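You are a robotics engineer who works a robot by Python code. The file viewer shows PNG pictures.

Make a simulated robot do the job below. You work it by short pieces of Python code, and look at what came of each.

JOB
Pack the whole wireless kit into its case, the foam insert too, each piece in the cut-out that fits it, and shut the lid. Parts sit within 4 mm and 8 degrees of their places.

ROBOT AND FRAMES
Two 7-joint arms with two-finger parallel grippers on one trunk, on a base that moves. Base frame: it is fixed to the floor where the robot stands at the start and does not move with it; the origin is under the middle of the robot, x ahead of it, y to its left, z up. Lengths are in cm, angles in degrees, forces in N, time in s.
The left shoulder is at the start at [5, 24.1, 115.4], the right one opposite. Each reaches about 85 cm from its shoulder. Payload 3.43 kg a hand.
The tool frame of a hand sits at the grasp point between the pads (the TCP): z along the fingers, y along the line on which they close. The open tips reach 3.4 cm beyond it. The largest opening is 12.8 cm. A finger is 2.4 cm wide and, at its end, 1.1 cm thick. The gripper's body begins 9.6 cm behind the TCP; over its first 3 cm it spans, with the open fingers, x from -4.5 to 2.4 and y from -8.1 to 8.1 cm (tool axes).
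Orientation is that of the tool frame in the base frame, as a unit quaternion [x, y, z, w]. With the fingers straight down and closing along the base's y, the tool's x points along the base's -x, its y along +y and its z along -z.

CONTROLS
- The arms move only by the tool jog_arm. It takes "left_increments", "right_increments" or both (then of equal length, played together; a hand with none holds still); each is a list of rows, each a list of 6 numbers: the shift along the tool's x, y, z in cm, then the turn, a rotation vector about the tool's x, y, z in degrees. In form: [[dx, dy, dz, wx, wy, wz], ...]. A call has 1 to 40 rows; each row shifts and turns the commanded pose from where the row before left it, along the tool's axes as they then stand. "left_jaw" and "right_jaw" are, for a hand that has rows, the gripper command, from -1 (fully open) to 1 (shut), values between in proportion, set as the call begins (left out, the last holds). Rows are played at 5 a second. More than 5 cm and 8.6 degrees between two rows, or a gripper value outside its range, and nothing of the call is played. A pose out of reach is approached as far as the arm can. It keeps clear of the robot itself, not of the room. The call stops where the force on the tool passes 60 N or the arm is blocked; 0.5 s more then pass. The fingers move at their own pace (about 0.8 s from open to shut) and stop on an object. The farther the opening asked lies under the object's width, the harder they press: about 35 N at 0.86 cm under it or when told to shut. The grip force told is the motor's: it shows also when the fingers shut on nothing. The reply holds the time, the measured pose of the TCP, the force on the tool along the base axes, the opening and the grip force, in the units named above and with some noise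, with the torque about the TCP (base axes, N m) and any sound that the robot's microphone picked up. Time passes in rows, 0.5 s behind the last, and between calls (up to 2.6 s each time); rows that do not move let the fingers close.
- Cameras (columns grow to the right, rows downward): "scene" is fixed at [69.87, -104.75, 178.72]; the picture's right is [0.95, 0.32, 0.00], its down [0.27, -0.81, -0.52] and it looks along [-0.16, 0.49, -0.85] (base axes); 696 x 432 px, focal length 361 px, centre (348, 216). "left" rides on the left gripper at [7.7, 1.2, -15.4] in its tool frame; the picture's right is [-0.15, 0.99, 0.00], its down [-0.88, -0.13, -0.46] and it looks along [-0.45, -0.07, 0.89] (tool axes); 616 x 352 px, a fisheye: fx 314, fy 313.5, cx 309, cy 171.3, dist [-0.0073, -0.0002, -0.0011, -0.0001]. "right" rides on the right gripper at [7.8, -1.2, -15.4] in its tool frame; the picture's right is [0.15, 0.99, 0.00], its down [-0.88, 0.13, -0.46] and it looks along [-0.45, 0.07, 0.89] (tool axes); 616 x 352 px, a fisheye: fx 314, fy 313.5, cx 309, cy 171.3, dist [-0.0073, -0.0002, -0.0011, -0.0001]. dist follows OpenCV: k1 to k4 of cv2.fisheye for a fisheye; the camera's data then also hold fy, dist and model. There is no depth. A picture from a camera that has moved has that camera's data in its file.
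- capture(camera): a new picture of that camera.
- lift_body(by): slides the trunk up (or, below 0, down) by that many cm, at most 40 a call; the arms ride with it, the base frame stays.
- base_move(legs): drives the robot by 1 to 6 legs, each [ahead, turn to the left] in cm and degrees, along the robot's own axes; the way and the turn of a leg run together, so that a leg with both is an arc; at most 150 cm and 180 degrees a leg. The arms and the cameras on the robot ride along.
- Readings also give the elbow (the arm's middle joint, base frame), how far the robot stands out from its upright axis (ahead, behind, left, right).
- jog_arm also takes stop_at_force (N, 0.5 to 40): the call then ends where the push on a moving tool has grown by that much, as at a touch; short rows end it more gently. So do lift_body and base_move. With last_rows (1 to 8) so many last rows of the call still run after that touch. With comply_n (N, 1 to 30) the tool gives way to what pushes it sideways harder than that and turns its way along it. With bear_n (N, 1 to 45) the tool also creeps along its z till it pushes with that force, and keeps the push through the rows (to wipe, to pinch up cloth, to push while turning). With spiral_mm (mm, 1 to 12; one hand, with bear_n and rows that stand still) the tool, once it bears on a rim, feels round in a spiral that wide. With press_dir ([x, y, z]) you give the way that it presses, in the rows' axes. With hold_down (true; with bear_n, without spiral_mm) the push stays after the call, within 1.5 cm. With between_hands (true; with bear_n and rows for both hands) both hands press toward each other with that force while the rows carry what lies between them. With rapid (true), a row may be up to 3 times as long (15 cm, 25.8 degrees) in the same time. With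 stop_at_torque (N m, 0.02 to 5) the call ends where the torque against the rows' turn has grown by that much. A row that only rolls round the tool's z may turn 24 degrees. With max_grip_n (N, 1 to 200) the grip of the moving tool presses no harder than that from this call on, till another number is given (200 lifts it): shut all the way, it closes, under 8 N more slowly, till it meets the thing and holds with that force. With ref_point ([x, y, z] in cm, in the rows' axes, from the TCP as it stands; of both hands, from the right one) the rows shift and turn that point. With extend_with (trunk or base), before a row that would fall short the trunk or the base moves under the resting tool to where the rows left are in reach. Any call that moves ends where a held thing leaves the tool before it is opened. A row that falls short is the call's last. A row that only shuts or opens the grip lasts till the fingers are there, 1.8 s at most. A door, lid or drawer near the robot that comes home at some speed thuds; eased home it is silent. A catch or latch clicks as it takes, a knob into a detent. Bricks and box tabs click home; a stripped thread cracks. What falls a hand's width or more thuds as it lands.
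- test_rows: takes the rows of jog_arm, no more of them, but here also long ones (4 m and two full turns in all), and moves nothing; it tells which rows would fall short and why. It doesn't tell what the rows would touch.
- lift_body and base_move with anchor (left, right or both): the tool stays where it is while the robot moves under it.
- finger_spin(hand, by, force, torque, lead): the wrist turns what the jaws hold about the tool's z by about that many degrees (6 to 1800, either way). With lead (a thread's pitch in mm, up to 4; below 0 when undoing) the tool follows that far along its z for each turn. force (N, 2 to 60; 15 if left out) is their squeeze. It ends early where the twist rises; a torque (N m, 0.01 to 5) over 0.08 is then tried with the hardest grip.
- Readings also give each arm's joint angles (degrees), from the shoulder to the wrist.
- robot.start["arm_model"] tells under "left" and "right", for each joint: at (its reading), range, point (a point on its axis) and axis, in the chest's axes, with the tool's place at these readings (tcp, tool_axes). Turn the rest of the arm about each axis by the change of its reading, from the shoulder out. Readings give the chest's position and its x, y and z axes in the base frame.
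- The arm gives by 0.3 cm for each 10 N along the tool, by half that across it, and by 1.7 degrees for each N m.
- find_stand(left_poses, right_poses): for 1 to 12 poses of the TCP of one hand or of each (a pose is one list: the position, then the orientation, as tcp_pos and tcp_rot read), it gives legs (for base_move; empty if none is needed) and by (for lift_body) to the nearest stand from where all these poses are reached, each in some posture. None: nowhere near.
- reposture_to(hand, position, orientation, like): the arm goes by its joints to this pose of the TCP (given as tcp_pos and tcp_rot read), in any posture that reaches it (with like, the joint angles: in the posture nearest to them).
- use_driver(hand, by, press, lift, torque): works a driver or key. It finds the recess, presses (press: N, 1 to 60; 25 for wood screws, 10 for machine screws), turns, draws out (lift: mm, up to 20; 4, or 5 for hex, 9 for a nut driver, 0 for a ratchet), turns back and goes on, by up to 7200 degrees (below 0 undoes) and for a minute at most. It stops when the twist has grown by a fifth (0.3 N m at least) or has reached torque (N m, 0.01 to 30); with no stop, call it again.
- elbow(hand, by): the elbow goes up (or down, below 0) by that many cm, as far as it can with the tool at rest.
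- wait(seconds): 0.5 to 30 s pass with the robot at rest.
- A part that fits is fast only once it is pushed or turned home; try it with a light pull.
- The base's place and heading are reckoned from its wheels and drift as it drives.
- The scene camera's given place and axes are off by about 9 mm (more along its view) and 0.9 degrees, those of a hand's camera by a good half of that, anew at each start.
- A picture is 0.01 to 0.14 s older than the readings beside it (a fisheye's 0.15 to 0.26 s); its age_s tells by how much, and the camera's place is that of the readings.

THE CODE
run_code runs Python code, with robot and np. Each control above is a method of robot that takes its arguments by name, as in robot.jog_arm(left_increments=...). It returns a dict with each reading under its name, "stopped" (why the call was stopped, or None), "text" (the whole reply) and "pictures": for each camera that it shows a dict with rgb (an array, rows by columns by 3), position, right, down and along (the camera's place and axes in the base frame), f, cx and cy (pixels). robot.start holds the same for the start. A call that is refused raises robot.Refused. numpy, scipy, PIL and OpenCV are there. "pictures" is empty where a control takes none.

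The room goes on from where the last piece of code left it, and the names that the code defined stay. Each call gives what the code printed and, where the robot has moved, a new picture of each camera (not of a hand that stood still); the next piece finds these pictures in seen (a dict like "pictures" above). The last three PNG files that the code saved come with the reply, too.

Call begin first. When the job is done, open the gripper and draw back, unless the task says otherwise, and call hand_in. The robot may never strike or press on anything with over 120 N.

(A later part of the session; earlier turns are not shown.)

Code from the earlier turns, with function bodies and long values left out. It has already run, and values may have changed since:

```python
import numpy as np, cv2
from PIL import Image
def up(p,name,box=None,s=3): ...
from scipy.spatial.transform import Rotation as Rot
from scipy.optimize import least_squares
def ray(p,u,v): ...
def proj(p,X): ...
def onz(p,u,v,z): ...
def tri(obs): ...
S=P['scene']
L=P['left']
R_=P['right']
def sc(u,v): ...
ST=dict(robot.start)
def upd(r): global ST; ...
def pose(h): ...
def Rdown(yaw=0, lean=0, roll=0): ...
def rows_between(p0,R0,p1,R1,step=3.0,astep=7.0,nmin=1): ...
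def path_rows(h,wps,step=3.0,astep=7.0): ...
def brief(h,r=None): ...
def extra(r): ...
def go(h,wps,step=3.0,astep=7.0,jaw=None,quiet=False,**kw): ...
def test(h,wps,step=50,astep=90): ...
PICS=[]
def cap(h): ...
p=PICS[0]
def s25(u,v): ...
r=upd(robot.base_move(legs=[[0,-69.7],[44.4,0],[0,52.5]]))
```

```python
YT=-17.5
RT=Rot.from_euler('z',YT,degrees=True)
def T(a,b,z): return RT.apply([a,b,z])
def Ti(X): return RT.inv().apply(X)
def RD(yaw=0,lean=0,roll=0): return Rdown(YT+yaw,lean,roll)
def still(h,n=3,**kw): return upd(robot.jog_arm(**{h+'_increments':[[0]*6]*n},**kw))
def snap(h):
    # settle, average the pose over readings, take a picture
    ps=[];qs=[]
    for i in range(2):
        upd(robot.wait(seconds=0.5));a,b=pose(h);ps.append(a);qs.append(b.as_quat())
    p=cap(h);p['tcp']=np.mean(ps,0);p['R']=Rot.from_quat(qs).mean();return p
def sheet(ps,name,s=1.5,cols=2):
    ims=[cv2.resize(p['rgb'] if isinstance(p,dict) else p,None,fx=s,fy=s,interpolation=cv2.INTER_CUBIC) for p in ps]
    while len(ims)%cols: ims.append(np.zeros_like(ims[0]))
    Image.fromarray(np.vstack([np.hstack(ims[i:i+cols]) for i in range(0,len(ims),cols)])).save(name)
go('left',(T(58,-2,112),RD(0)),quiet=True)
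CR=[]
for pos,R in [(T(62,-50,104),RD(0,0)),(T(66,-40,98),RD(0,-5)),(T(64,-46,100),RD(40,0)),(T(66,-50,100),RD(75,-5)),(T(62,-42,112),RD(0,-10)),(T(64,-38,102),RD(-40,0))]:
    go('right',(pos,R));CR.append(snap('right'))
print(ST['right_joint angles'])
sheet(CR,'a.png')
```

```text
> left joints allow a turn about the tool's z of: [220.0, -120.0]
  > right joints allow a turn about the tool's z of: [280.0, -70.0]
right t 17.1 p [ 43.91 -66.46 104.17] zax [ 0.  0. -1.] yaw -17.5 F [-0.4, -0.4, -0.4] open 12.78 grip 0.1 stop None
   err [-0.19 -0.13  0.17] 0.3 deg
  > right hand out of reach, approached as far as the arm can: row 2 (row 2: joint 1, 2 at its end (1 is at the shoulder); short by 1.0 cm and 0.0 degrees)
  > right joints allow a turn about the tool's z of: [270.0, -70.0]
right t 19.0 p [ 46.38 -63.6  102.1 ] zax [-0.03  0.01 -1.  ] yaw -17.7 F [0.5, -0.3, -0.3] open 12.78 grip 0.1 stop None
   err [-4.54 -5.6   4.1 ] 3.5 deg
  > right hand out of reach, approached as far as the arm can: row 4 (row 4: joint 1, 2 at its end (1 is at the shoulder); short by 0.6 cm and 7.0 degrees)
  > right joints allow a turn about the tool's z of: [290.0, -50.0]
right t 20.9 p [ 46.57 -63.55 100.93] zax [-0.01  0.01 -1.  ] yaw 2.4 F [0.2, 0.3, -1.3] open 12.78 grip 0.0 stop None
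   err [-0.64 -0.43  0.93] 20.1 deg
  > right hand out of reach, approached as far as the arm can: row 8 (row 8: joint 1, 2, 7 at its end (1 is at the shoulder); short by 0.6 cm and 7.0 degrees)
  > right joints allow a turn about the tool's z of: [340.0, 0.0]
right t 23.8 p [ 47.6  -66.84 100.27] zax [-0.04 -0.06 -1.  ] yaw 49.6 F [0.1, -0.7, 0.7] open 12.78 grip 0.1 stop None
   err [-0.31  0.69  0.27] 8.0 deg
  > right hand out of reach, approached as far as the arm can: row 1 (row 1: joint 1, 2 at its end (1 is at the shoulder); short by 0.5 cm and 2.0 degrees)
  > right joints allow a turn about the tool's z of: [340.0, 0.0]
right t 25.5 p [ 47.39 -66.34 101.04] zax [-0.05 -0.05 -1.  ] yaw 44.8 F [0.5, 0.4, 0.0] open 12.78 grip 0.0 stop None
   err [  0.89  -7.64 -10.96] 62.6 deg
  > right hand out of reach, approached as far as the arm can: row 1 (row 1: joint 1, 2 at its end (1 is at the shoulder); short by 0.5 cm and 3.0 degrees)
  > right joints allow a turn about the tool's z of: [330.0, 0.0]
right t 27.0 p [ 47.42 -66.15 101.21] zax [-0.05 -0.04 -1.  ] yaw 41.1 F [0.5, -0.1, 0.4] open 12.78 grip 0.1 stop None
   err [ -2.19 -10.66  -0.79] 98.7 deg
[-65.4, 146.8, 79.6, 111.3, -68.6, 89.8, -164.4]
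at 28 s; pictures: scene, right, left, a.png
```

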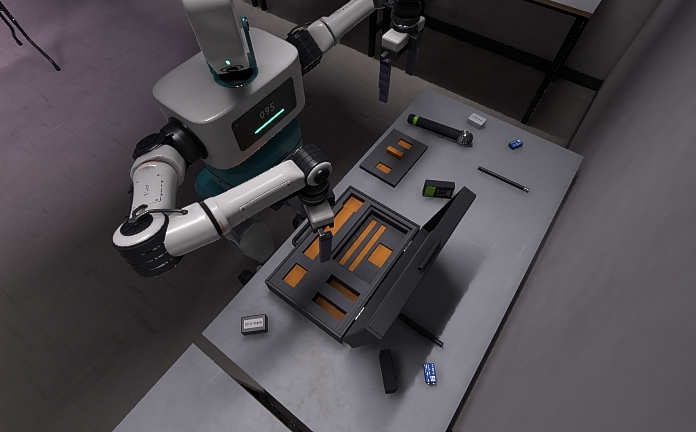

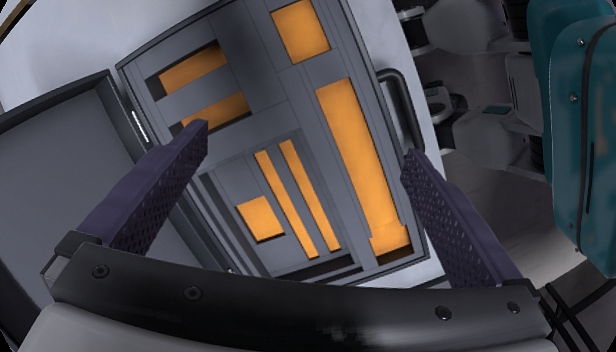

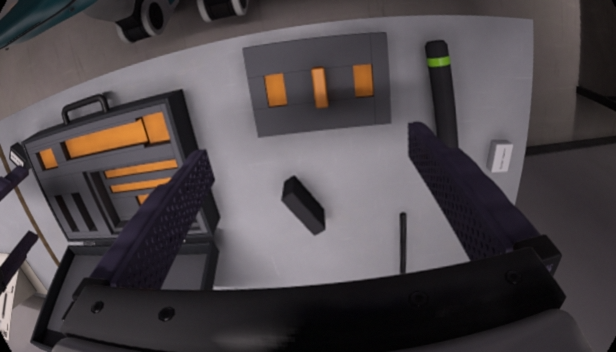

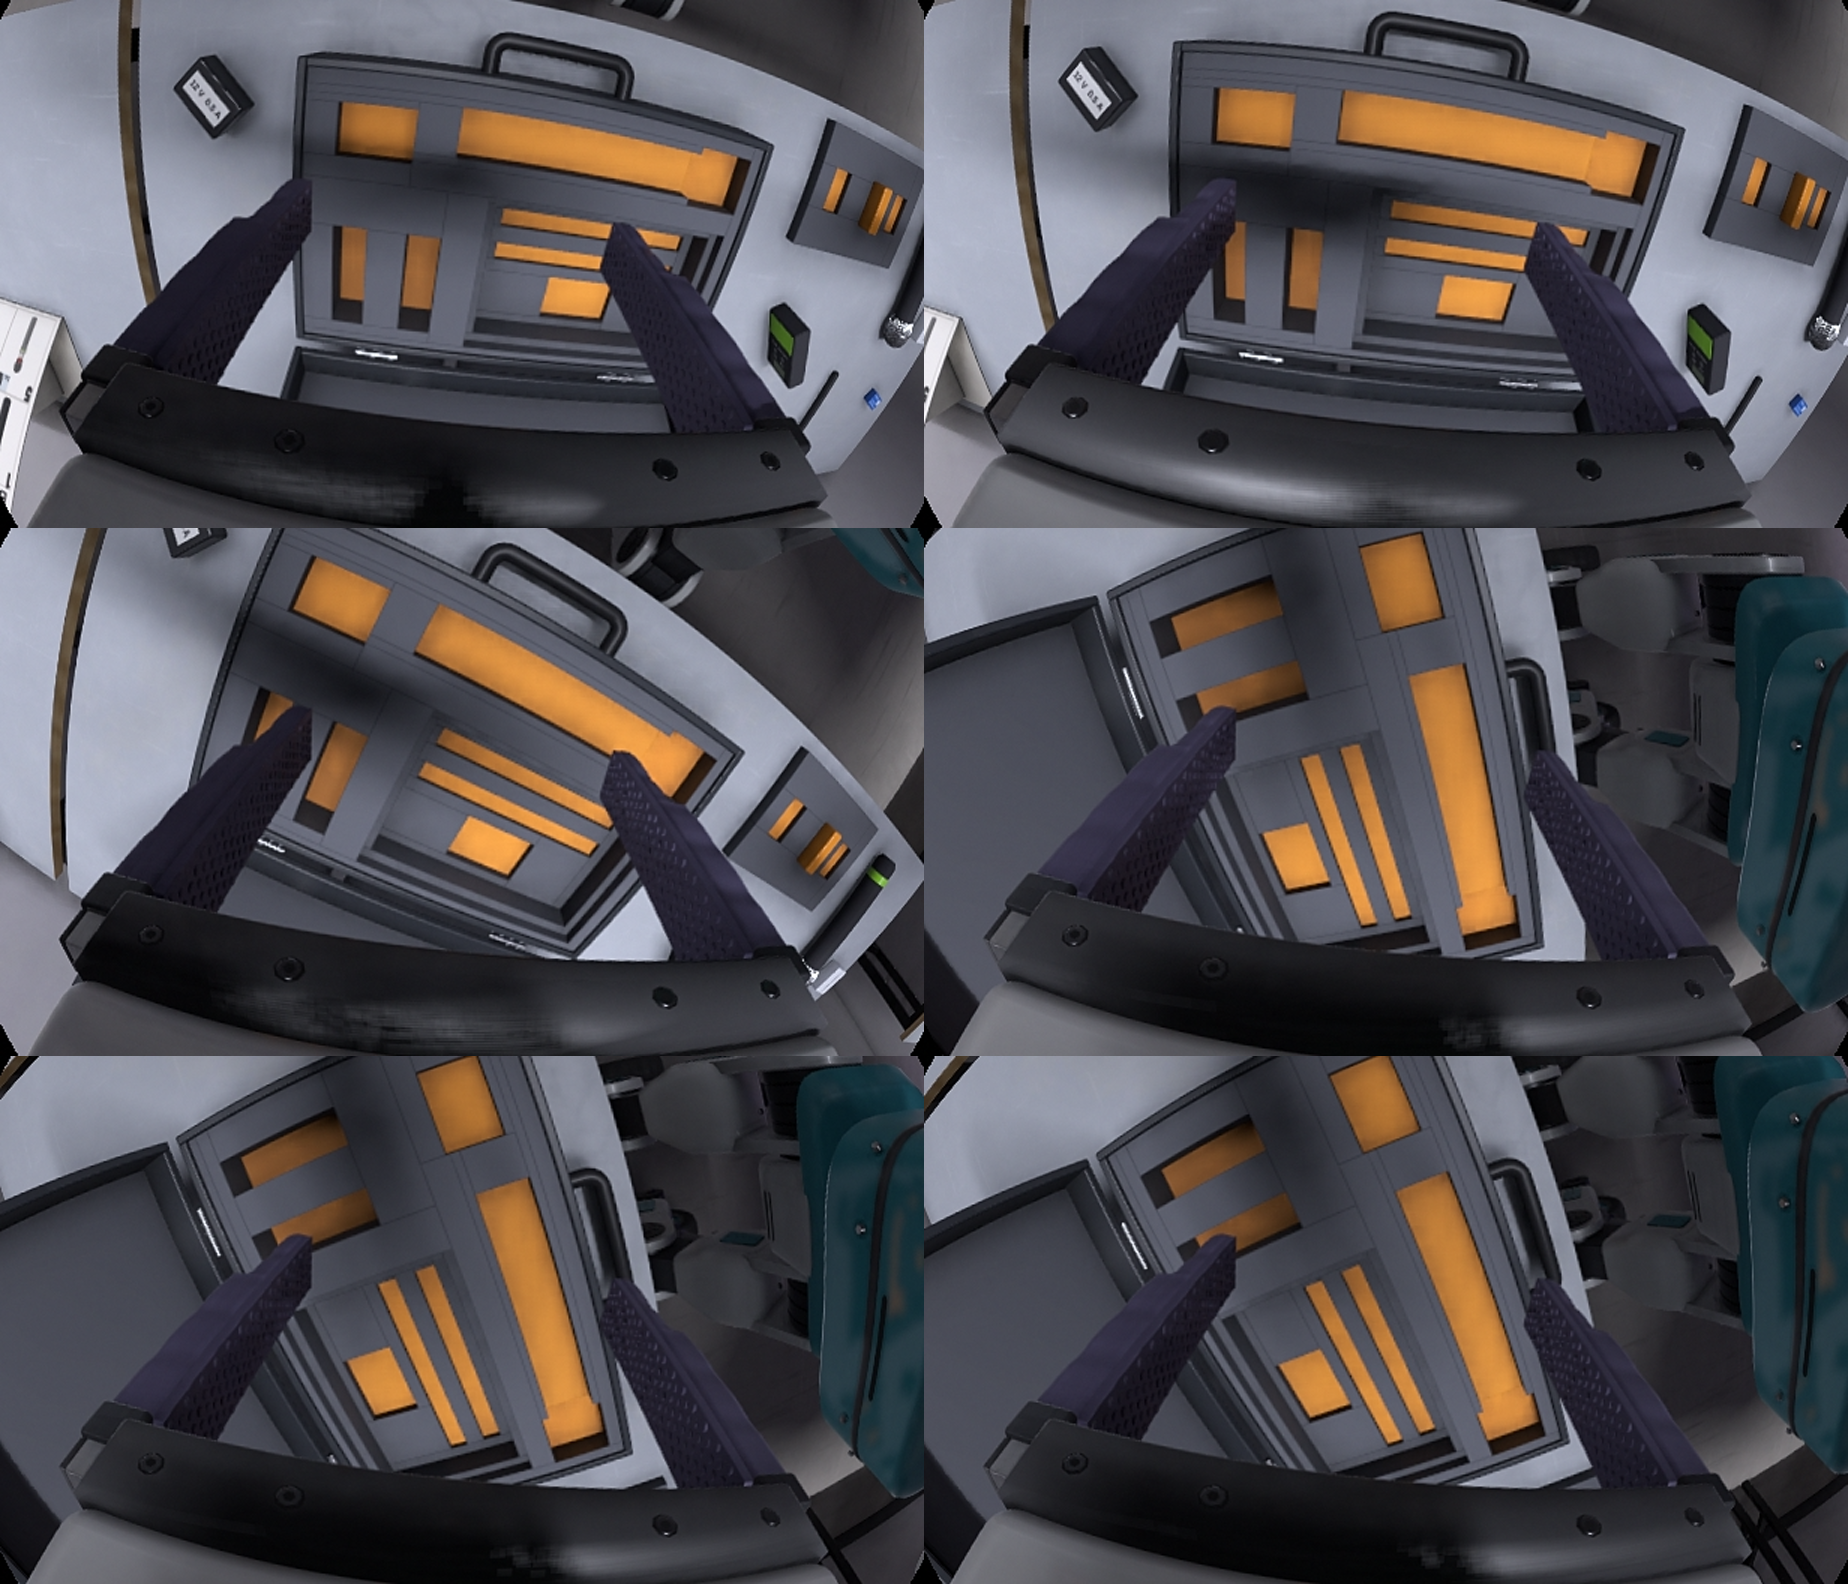

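```python
AM=robot.start['arm_model']
def fk(h,q,pts=False):
    m=AM[h];Rr=np.eye(3);t=np.zeros(3);P_=[]
    for i in range(7):
        a=np.array(m['axis'][i]);a=a/np.linalg.norm(a);c=np.array(m['point'][i])
        P_.append(Rr@c+t)
        Ri=Rot.from_rotvec(a*np.radians(q[i]-m['at'][i])).as_matrix()
        t=Rr@(c-Ri@c)+t;Rr=Rr@Ri
    p=Rr@np.array(m['tcp'])+t;M=Rr@np.array(m['tool_axes']).T
    return (p,M,np.array(P_)) if pts else (p,M)
def chest(): return np.array(ST['chest position']),np.array(ST['chest axes']).T
def fkw(h,q,ch=None):
    c,A=ch or chest();p,M,P_=fk(h,q,True);return A@p+c,A@M,P_@A.T+c
for h in('left','right'):
    p,M,P_=fkw(h,ST[h+'_joint angles']);print(h,p,pose(h)[0],np.degrees((Rot.from_matrix(M).inv()*pose(h)[1]).magnitude()),P_[3],ST[h+'_elbow'])
def ik(h,pos,R,q0,ch=None,w=0.002):
    c,A=ch or chest();pt=A.T@(np.array(pos)-c);Mt=A.T@R.as_matrix()
    rg=np.array(AM[h]['range']);q0=np.clip(q0,rg[:,0]+3.1,rg[:,1]-3.1)
    def f(q):
        p,M=fk(h,q);return np.r_[p-pt,30*Rot.from_matrix(M.T@Mt).as_rotvec(),w*(q-q0)]
    s=least_squares(f,q0,bounds=(rg[:,0]+3,rg[:,1]-3),max_nfev=60)
    return s.x,np.linalg.norm(s.fun[:6])
for q0 in ([90,40,-80,100,110,-100,70],[90,40,-80,100,-70,100,-110],[60,60,-40,100,110,-100,70]):
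  print(q0)
  for pos,R in [(T(62,-50,104),RD(0,0)),(T(74,-35,84),RD(90)),(T(74,-35,84),RD(-90)),(T(74,-55,88),RD(0)),(T(60,-72,80),RD(0)),(T(50,-80,118),RD(0))]:
    print(ik('right',pos,R,np.array(q0,float)))
print(ST['left_joint angles'])
```

```text
left [ 54.7  -19.42 112.14] [ 54.84 -19.32 112.12] 0.2216102575713496 [ 43.25   4.68 121.88] [43.43, 4.92, 121.84]
right [ 47.31 -66.19 101.07] [ 47.42 -66.15 101.21] 0.2875994142845326 [ 30.66 -89.24 126.03] [30.85, -88.82, 126.02]
[90, 40, -80, 100, 110, -100, 70]
(array([ 100.55,   38.96,  -76.65,  119.09,  107.29, -103.13,   82.14]), np.float64(0.00031270701046258773))
(array([ 84.06,   6.95, -95.8 ,  78.28,  85.51, -82.45, -19.05]), np.float64(0.0014736596075902509))
(array([ 80.66,   7.16, -91.12,  78.26,  81.38, -85.91, 160.53]), np.float64(0.0011603302041698614))
(array([ 84.74,  40.39, -89.32,  98.55,  85.64, -87.9 ,  57.25]), np.float64(0.0002686118867868141))
(array([ 73.13,  79.94, -95.5 , 122.56,  75.17, -73.16,  44.  ]), np.float64(0.0010155741153011336))
(array([  35.95,  121.04,   -2.09,  111.  ,  129.59, -112.  ,   17.23]), np.float64(0.002433624391953793))
[90, 40, -80, 100, -70, 100, -110]
(array([100.56,  38.98, -76.64, 119.09, -72.71, 103.14, -97.88]), np.float64(0.0003125223731501907))
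(array([ 106.27,    2.25, -124.21,   98.91,  -90.01,   54.47, -169.  ]), np.float64(8.092044198255119))
(array([ 80.66,   7.18, -91.11,  78.28, -98.62,  85.92, -19.47]), np.float64(0.0011602951699141413))
(array([  84.74,   40.41,  -89.32,   98.57,  -94.36,   87.91, -122.75]), np.float64(0.00026864727492167994))
(array([  73.13,   79.96,  -95.5 ,  122.56, -104.83,   73.16, -136.02]), np.float64(0.0010158294382849962))
(array([  35.99,  121.06,   -2.13,  111.  ,  -50.4 ,  112.  , -162.79]), np.float64(0.002432418896114235))
[60, 60, -40, 100, 110, -100, 70]
(array([  89.94,   35.99,  -64.61,  119.09,  102.93, -112.  ,   84.65]), np.float64(0.0006636074987345534))
(array([ 74.17,   6.78, -82.17,  78.27,  73.41, -92.41, -20.9 ]), np.float64(0.0015978155625776416))
(array([  64.82,    4.39,  -69.09,   78.26,   61.02, -101.54,  155.21]), np.float64(0.001224899156073214))
(array([  67.3 ,   37.37,  -65.84,   98.55,   73.43, -101.98,   54.64]), np.float64(0.00047603659576092117))
(array([ 39.  ,  78.39, -58.15, 122.55,  72.18, -79.58,  42.06]), np.float64(0.0008643199196861579))
(array([  35.95,  121.04,   -2.09,  111.  ,  129.59, -112.  ,   17.24]), np.float64(0.0014921022948784042))
[135.9, 75.5, -97.7, 119.2, 119.8, -115.6, 50.8]
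at 28 s; pictures: none, as the robot has not moved
```

```python
go('right',[(T(62,-54,104),RD(20))])
go('right',[(T(55,-68,110),RD(0))])
print(ST['right_joint angles'])
q,e=ik('right',T(55,-68,110),RD(0),np.array([90,70,-90,120,90,-90,50.]));print(q,e)
try:
    r=upd(robot.reposture_to(hand='right',position=T(55,-68,110).tolist(),orientation=RD(0).as_quat().tolist(),like=q.tolist()));print(r['text'])
except robot.Refused as e: print('refused',e)
```

```text
> right joints allow a turn about the tool's z of: [310.0, -40.0]
right t 29.6 p [ 42.8  -70.11 103.71] zax [ 0.01  0.   -1.  ] yaw 2.6 F [-0.2, 0.1, 0.9] open 12.78 grip 0.2 stop None
   err [-0.09  0.03 -0.29] 0.5 deg
  > right joints allow a turn about the tool's z of: [330.0, -40.0]
right t 31.3 p [ 32.23 -81.43 110.1 ] zax [-0. -0. -1.] yaw -17.1 F [0.4, -0.2, -0.3] open 12.78 grip 0.0 stop None
   err [ 0.22 -0.04  0.1 ] 0.4 deg
[-32.4, 105.4, 68.0, 126.9, -57.6, 108.1, -126.6]
[ 130.66   76.56  -93.27  127.6   121.15 -112.     56.  ] 0.0018856441762430266
t: 39.7
left_tcp_pos: [54.84, -19.33, 112.12]
left_tcp_rot: [0.152, 0.988, 0.0, -0.001]
left_wrist_force: [-0.2, 0.2, 0.3]
left_moment: [0.0, 0.01, -0.02]
left_opening: 12.82
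left_grasp_force: 0.0
left_joint angles: [136.1, 75.9, -98.5, 119.7, 119.4, -115.0, 50.7]
left_elbow: [43.46, 4.97, 122.1]
right_tcp_pos: [32.01, -81.48, 109.98]
right_tcp_rot: [0.152, 0.988, 0.001, -0.001]
right_wrist_force: [-0.4, 0.3, 0.0]
right_moment: [0.0, 0.02, 0.01]
right_opening: 12.78
right_grasp_force: 0.1
right_joint angles: [123.1, 76.4, -85.2, 127.4, 120.6, -113.5, 56.8]
right_elbow: [9.87, -97.34, 120.8]
trunk travel left (down, up): [-32.5, 7.6]
robot x, y, heading: [15.16, -42.34, -18.2]
stands out: [35.2, 28.0, 60.1, 60.1]
chest position: [14.95, -42.31, 115.54]
chest axes: [[0.9486, -0.3165, 0.0], [0.3165, 0.9486, 0.0001], [0.0, -0.0001, 1.0]]
at 40 s; pictures: scene, right
```

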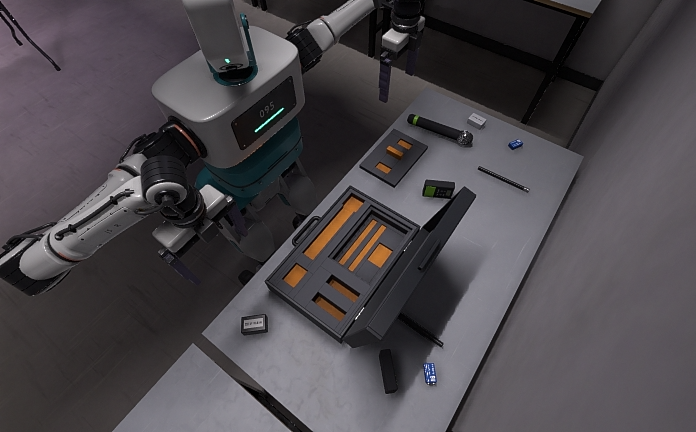

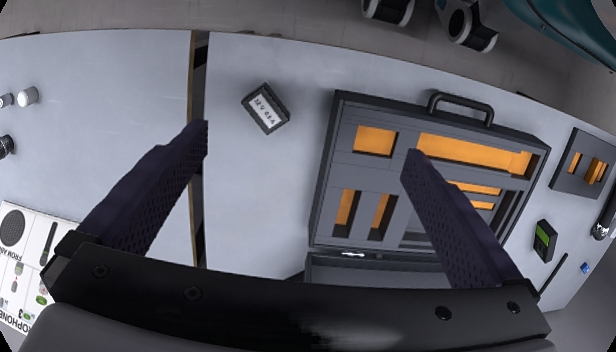

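```python
def extra(r):
    for l in r['text'].split('\n'):
        k=l.split(':')[0]
        if k not in robot.start and l.strip() and 'joints allow a turn' not in l: print('  >',l)
def ok(h,wps):
    if isinstance(wps,tuple): wps=[wps]
    rows,_,_=path_rows(h,wps,15,20)
    r=robot.test_rows(**{h+'_increments':rows})
    g='every row is in reach' in r['text']
    if not g: print('TEST:',r['text'])
    return g
for pos,R in [(T(65,-38,97),RD(0,-5)),(T(66,-38,98),RD(-45,0)),(T(66,-46,98),RD(-90,0)),(T(66,-52,94),RD(0,0)),(T(68,-38,96),RD(90,0)),(T(60,-40,100),RD(0,15))]:
    if ok('right',(pos,R)):
        go('right',(pos,R));CR.append(snap('right'))
print(ST['right_joint angles'])
sheet(CR[6:],'a.png')
```

```text
right t 42.6 p [ 50.71 -55.81  97.13] zax [-0.09  0.02 -1.  ] yaw -17.6 F [-0.5, -0.7, 0.2] open 12.78 grip 0.0 stop None
   err [ 0.15 -0.02  0.13] 0.4 deg
right t 45.3 p [ 51.29 -55.78  97.73] zax [-0. -0. -1.] yaw -62.4 F [0.4, 0.5, 0.8] open 12.78 grip 0.0 stop None
   err [-0.23  0.31 -0.27] 0.3 deg
right t 48.1 p [ 49.23 -63.72  98.19] zax [-0.  0. -1.] yaw -108.0 F [-0.5, -0.8, 0.3] open 12.78 grip 0.1 stop None
   err [ 0.12 -0.    0.19] 0.5 deg
right t 52.0 p [ 47.4  -69.7   93.94] zax [ 0.  0. -1.] yaw -17.2 F [0.0, 0.8, -0.2] open 12.78 grip 0.1 stop None
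   err [ 0.09 -0.26 -0.06] 0.3 deg
right t 56.1 p [ 53.32 -56.53  95.96] zax [ 0.  0. -1.] yaw 72.5 F [0.5, -0.1, -0.2] open 12.78 grip 0.0 stop None
   err [-0.11  0.16 -0.04] 0.2 deg
right t 60.1 p [ 45.15 -56.21  99.95] zax [ 0.24 -0.09 -0.97] yaw -17.5 F [-0.4, 0.7, 0.4] open 12.78 grip 0.0 stop None
   err [-0.04 -0.02 -0.05] 0.5 deg
[119.3, 19.5, -99.0, 126.8, 98.5, -78.7, 104.4]
at 61 s; pictures: scene, right, a.png
```

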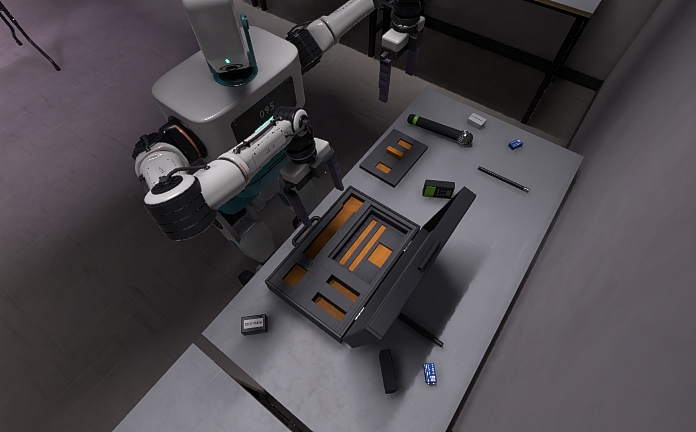

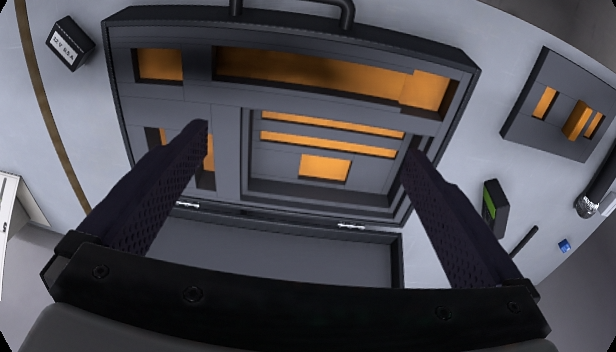

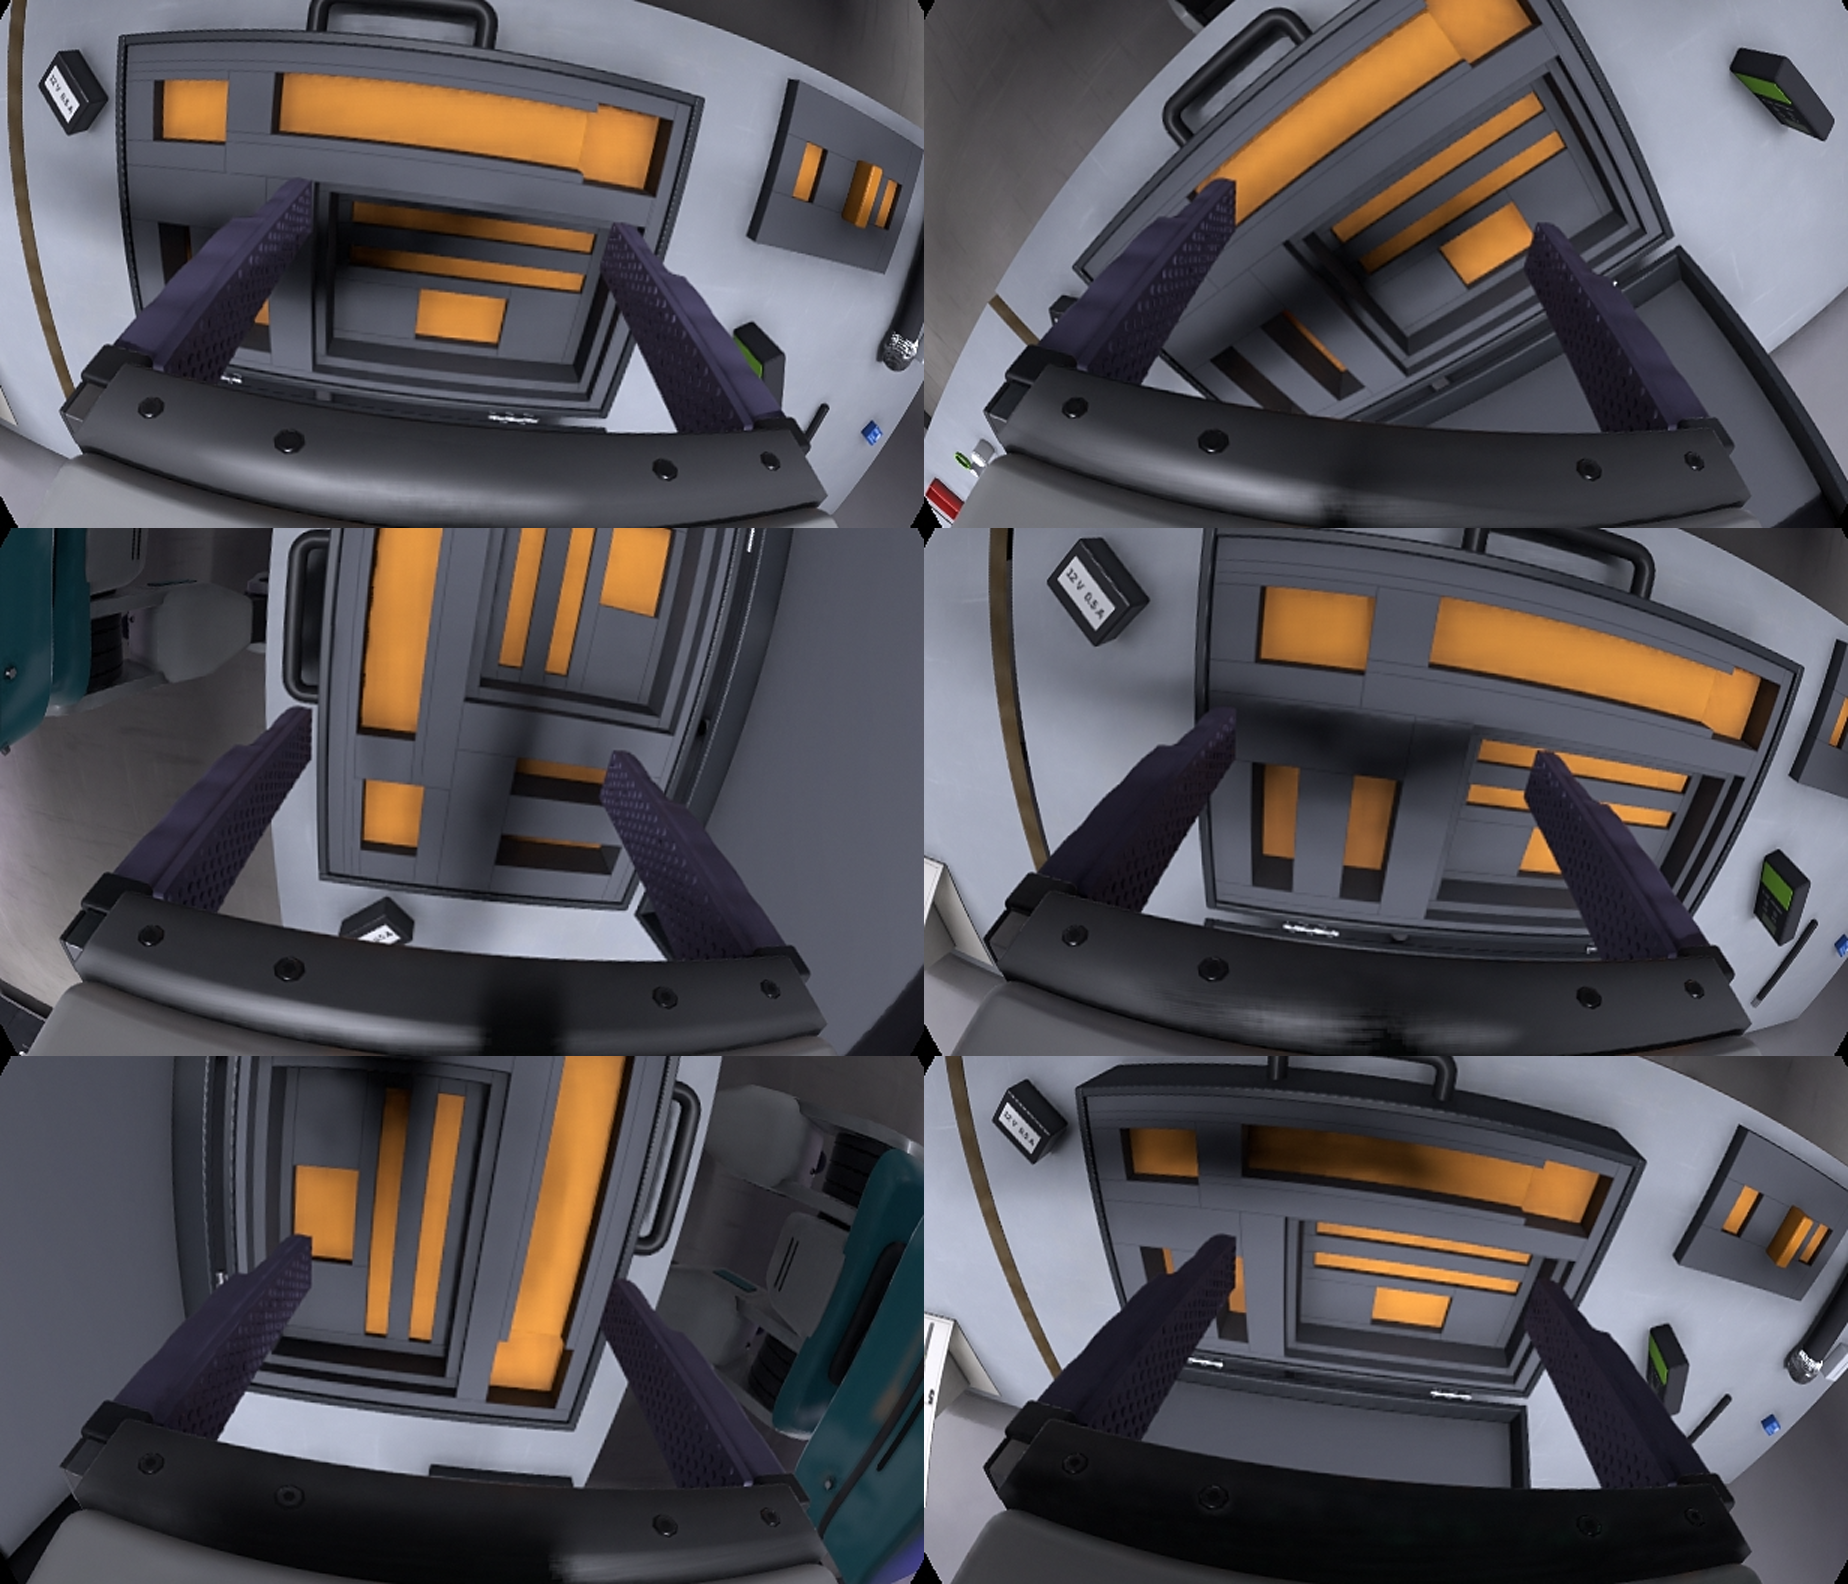

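```python
go('right',[(T(58,-60,104),RD(0)),(T(60,-78,104),RD(0))])
CL=[]
for pos,R in [(T(65,-34,99),RD(0,-5)),(T(66,-42,96),RD(0,0)),(T(66,-38,98),RD(-45,0)),(T(68,-42,97),RD(-90,0)),(T(66,-36,98),RD(45,0)),(T(68,-34,96),RD(90,0)),(T(60,-34,100),RD(0,15)),(T(63,-34,108),RD(0,-5))]:
    if ok('left',(pos,R)):
        go('left',(pos,R));CL.append(snap('left'))
print(ST['left_joint angles'])
sheet(CL,'a.png')
```

```text
right t 64.3 p [ 33.9  -92.34 103.95] zax [-0.  0. -1.] yaw -17.6 F [0.2, 0.1, 0.0] open 12.78 grip 0.0 stop None
   err [ 0.13  0.09 -0.05] 0.2 deg
left t 67.1 p [ 51.91 -51.77  98.81] zax [-0.09  0.03 -1.  ] yaw -17.4 F [-0.5, 0.2, 0.2] open 12.82 grip 0.0 stop None
   err [ 0.14  0.2  -0.19] 0.5 deg
left t 69.1 p [ 50.13 -60.07  96.25] zax [-0.  0. -1.] yaw -17.5 F [-0.2, 0.6, 0.3] open 12.82 grip 0.1 stop None
   err [-0.19 -0.17  0.25] 0.2 deg
left t 71.9 p [ 51.45 -55.96  97.92] zax [ 0.  0. -1.] yaw -62.5 F [-0.7, 0.1, 0.2] open 12.82 grip 0.0 stop None
   err [-0.07  0.13 -0.08] 0.2 deg
left t 74.7 p [ 52.05 -60.63  96.93] zax [ 0.    0.01 -1.  ] yaw -108.0 F [-0.4, 0.2, 0.2] open 12.82 grip 0.1 stop None
   err [-0.17 -0.13 -0.07] 0.6 deg
left t 80.1 p [ 52.29 -54.05  97.92] zax [ 0. -0. -1.] yaw 27.8 F [0.8, -0.1, -0.1] open 12.82 grip 0.0 stop None
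   err [ 0.17  0.13 -0.08] 0.4 deg
left t 82.8 p [ 54.51 -52.8   95.91] zax [ 0.  0. -1.] yaw 72.6 F [0.7, -1.2, 0.6] open 12.82 grip 0.0 stop None
   err [-0.12  0.07 -0.09] 0.1 deg
left t 86.9 p [ 47.13 -50.37 100.21] zax [ 0.24 -0.08 -0.97] yaw -17.4 F [0.7, 0.1, 0.1] open 12.82 grip 0.0 stop None
   err [0.13 0.1  0.21] 0.1 deg
left t 89.0 p [ 49.84 -51.44 107.93] zax [-0.09  0.02 -1.  ] yaw -17.8 F [0.2, 0.3, -0.3] open 12.82 grip 0.0 stop None
   err [-0.02 -0.07 -0.07] 0.6 deg
[123.5, 17.7, -98.8, 99.6, 126.6, -87.7, 79.0]
at 90 s; pictures: scene, right, left
```

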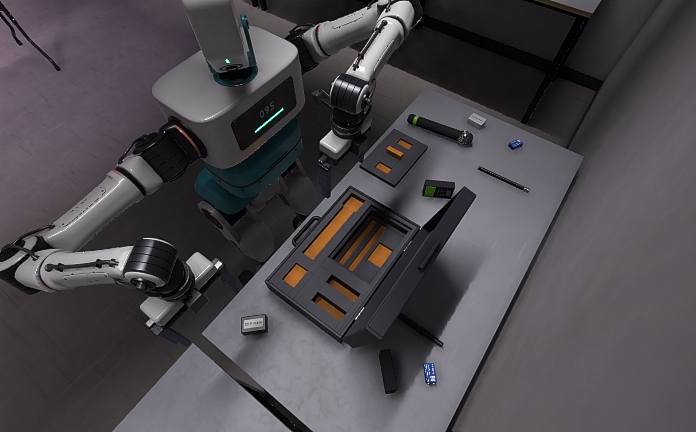

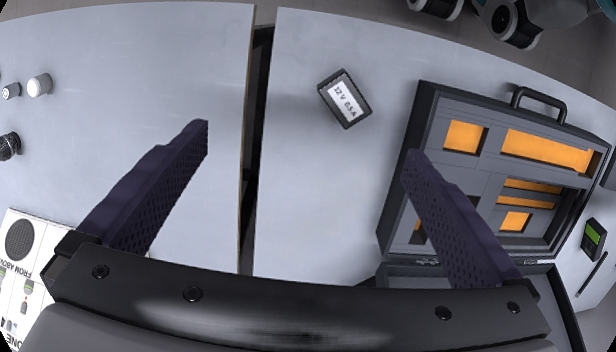

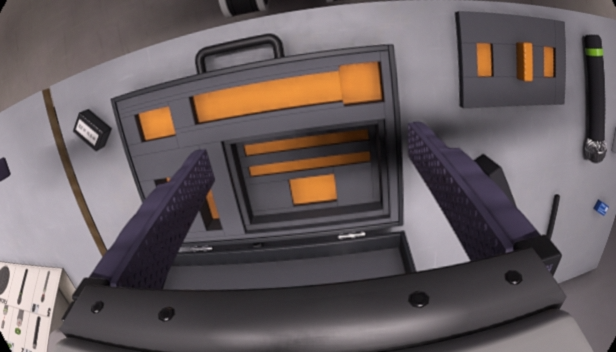

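```python
import os
CAL={'left':np.zeros(6),'right':np.zeros(6)}
# nominal mount from the pictures' data
MOUNT={}
for h,ps in(('left',CL),('right',CR)):
    ts=[p['R'].inv().apply(np.array(p['position'])-p['tcp']) for p in ps]
    Rs=Rot.concatenate([p['R'].inv()*Rot.from_matrix(np.array([p['right'],p['down'],p['along']]).T) for p in ps])
    MOUNT[h]=(np.mean(ts,0),Rs.mean());print(h,np.mean(ts,0),np.std(ts,0),np.degrees((Rs*Rs.mean().inv()).magnitude()))
def cam(p,cal=None):
    h=p['hand']
    if h=='scene': return p
    c=CAL[h] if cal is None else cal
    t,Rm=MOUNT[h];Rc=(p['R']*Rm*Rot.from_rotvec(np.radians(c[3:6]))).as_matrix()
    q=dict(p);q['position']=p['tcp']+p['R'].apply(t+c[:3]);q['right'],q['down'],q['along']=Rc.T;return q
def ortho(p,a0,a1,b0,b1,z,s=25,F=None,grid=2,gain=1.0,lines=True):
    # picture: up = +e1, left = +e2
    F=F or (lambda X:RT.apply(X))
    q=cam(p);A=a1-(np.arange(int((a1-a0)*s))+.5)/s;B=b1-(np.arange(int((b1-b0)*s))+.5)/s
    BB,AA=np.meshgrid(B,A);X=F(np.stack([AA.ravel(),BB.ravel(),np.full(AA.size,z)],1))
    uv=proj(q,X).reshape(*AA.shape,2).astype(np.float32)
    im=cv2.remap(p['rgb'],uv[...,0],uv[...,1],cv2.INTER_CUBIC)
    if gain!=1: im=(255*(im/255.)**(1/gain)).astype(np.uint8)
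    im=np.ascontiguousarray(im)
    if grid:
        for a in np.arange(np.ceil(a0/grid)*grid,a1,grid):
            y=int((a1-a)*s);cv2.line(im,(0,y),(8,y),(0,255,255),1);cv2.putText(im,'%g'%a,(10,y+4),0,.4,(0,255,255),1)
            if lines:
                for b in np.arange(np.ceil(b0/grid)*grid,b1,grid): cv2.circle(im,(int((b1-b)*s),y),1,(0,255,255),-1)
        for b in np.arange(np.ceil(b0/grid)*grid,b1,grid):
            x=int((b1-b)*s);cv2.line(im,(x,0),(x,8),(0,255,255),1);cv2.putText(im,'%g'%b,(x-10,20),0,.4,(0,255,255),1)
    return im
def save(im,name): Image.fromarray(im).save(name)
def s15(u,v): return ((u+.5)/1.5-.5,(v+.5)/1.5-.5)
X,e=tri([(cam(CR[6]),*s15(703,98)),(cam(CR[9]),*s15(1803-924,668-528)),(cam(CR[10]),*s15(575,1428-1056)),(cam(CR[11]),*s15(1645-924,1160-1056))]);print(Ti(X),e)
X,e=tri([(cam(CR[6]),*s15(506,298)),(cam(CR[7]),*s15(1510-924,202)),(cam(CR[10]),*s15(353,1259-1056)),(cam(CR[11]),*s15(1452-924,1295-1056))]);print(Ti(X),e)
save(np.vstack([ortho(CR[0],50,88,-68,-14,83.5,22),ortho(CR[6],50,88,-68,-14,83.5,22)]),'o1.png')
sheet(CL,'o2.png',1.3)
```

```text
left [  7.74   1.09 -15.31] [0.08 0.12 0.12] [0.07 0.22 0.16 0.14 0.13 0.19 0.12 0.05]
right [  7.62  -1.14 -15.24] [0.06 0.1  0.14] [0.06 0.14 0.09 0.2  0.1  0.29 0.04 0.1  0.13 0.12 0.16 0.12]
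[ 57.08 -23.08  84.14] [[0.0, 0.5], [0.1, -1.9], [-0.3, -0.2], [0.1, 1.3]]
[ 75.15 -32.85  79.63] [[1.2, -1.5], [1.8, 1.2], [1.3, -1.4], [-0.6, 0.7]]
at 90 s; pictures: o1.png, o2.png
```

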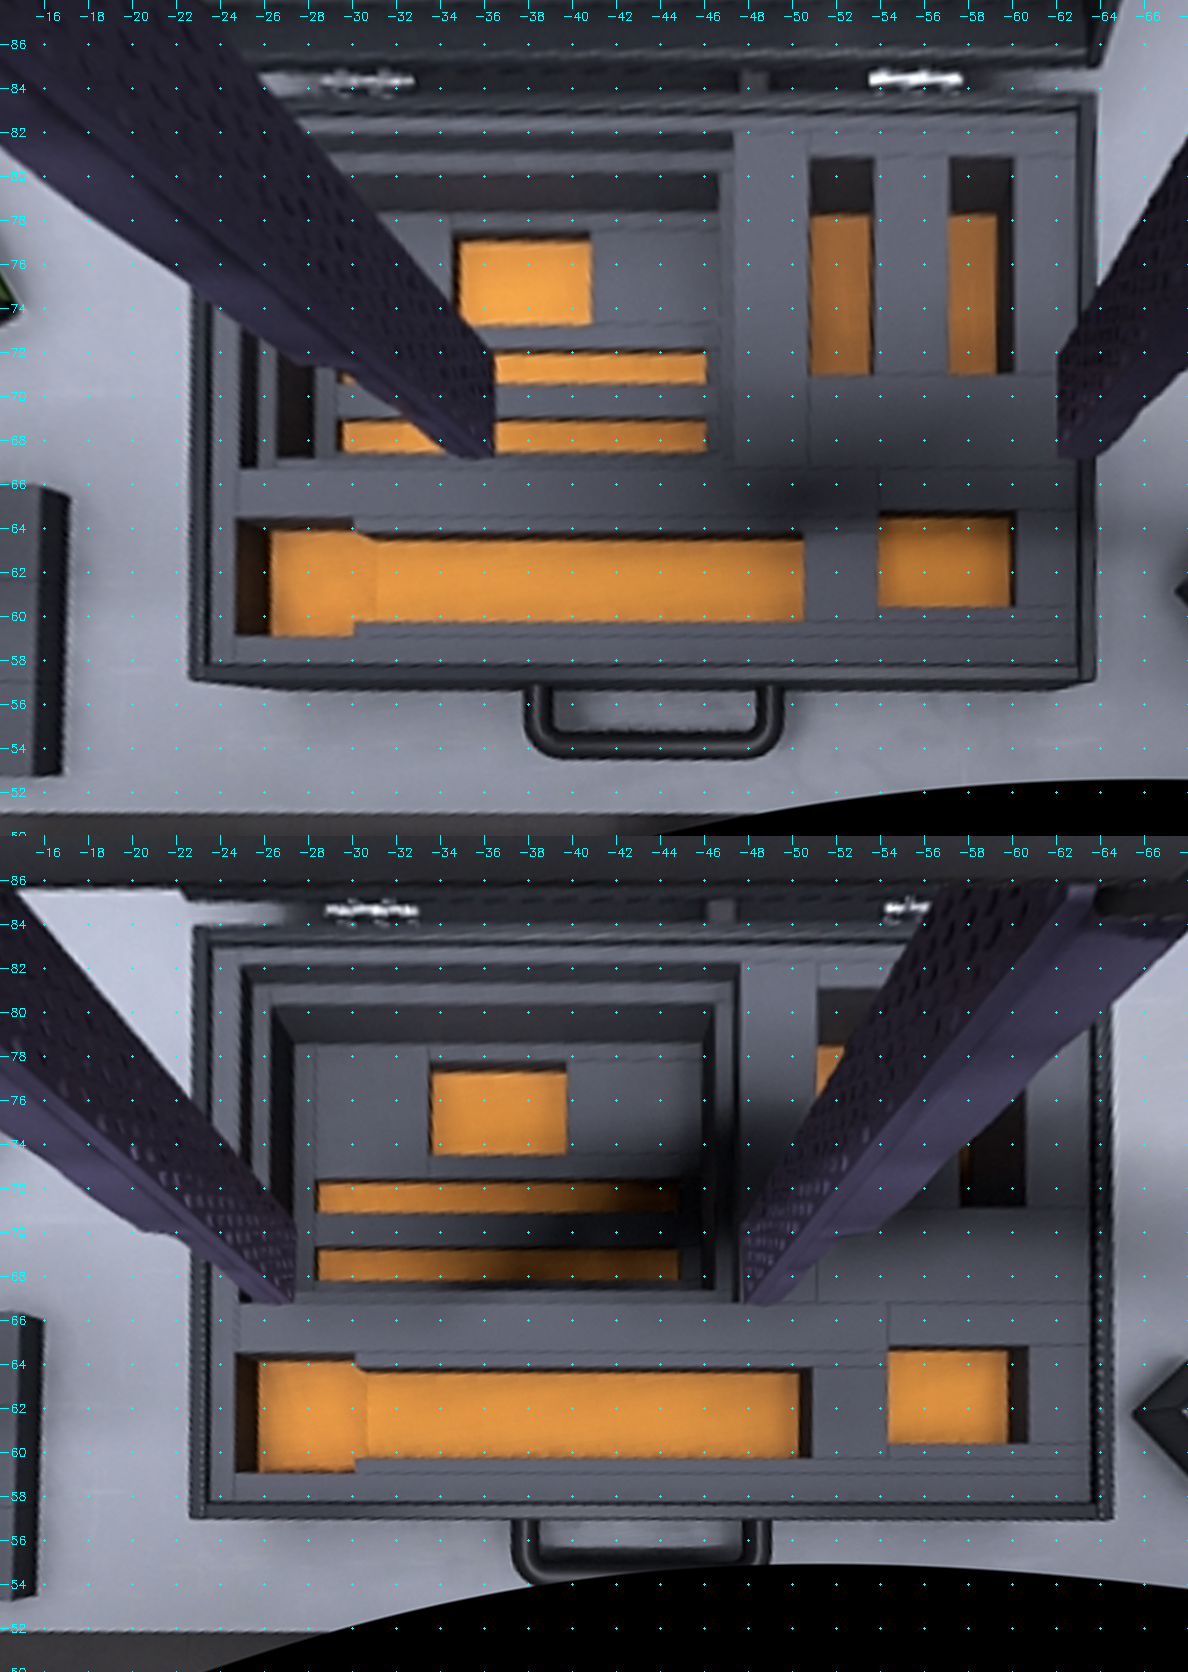

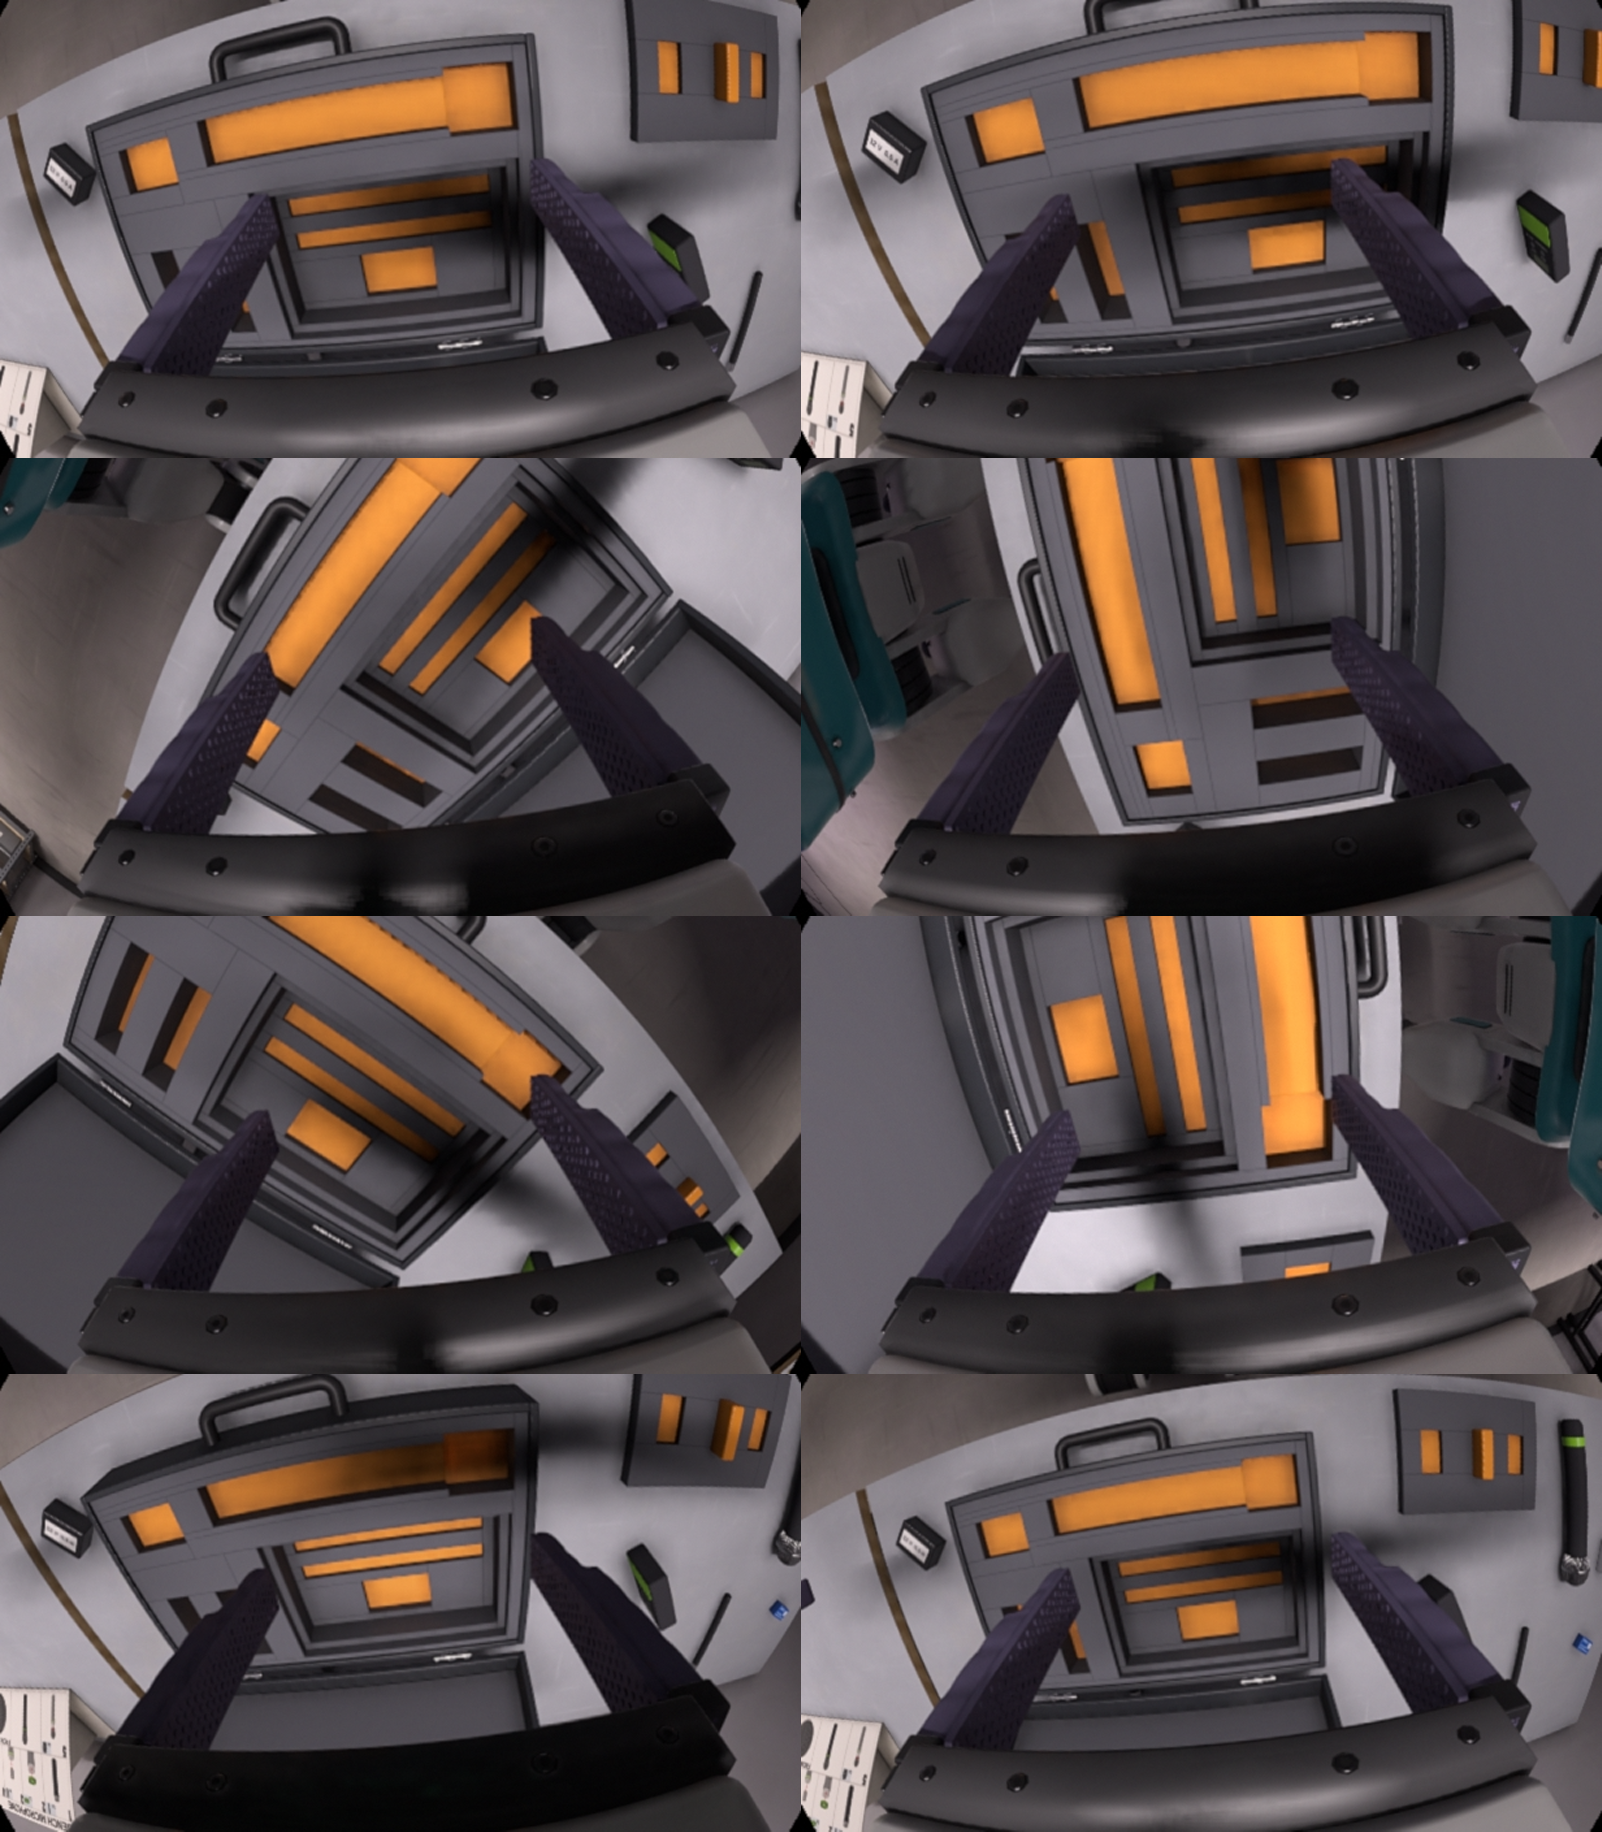

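```python
from skimage import measure
```

```text
Traceback (most recent call last):
  File "code13", line 2, in <module>
    from skimage import measure
ModuleNotFoundError: No module named 'skimage'
at 90 s; pictures: none, as the robot has not moved
```

```python
save(np.vstack([ortho(CR[11],64,86,-52,-22,79.7,30),ortho(CR[10],64,86,-52,-22,79.7,30)]),'o1.png')
im=CR[6]['rgb'];print(im[40:60,280]);print(im[80,385:400])
```

```text
[[ 91  93 106]
 [ 95  97 110]
 [ 94  96 111]
 [ 94  96 110]
 [ 95  97 112]
 [ 96  98 112]
 [ 97  99 113]
 [ 96  98 112]
 [ 80  82  96]
 [ 89  91 105]
 [ 96  98 113]
 [ 96  98 113]
 [ 95  98 112]
 [ 98 100 112]
 [102  97 104]
 [110  89  81]
 [134  94  65]
 [169 113  63]
 [185 122  60]
 [198 132  64]]
[[217 143  67]
 [218 145  68]
 [220 146  69]
 [221 147  68]
 [223 148  70]
 [223 149  72]
 [206 135  61]
 [199 129  59]
 [200 131  62]
 [202 132  64]
 [204 133  64]
 [206 135  65]
 [208 136  65]
 [209 136  66]
 [211 137  65]]
at 90 s; pictures: o1.png
```

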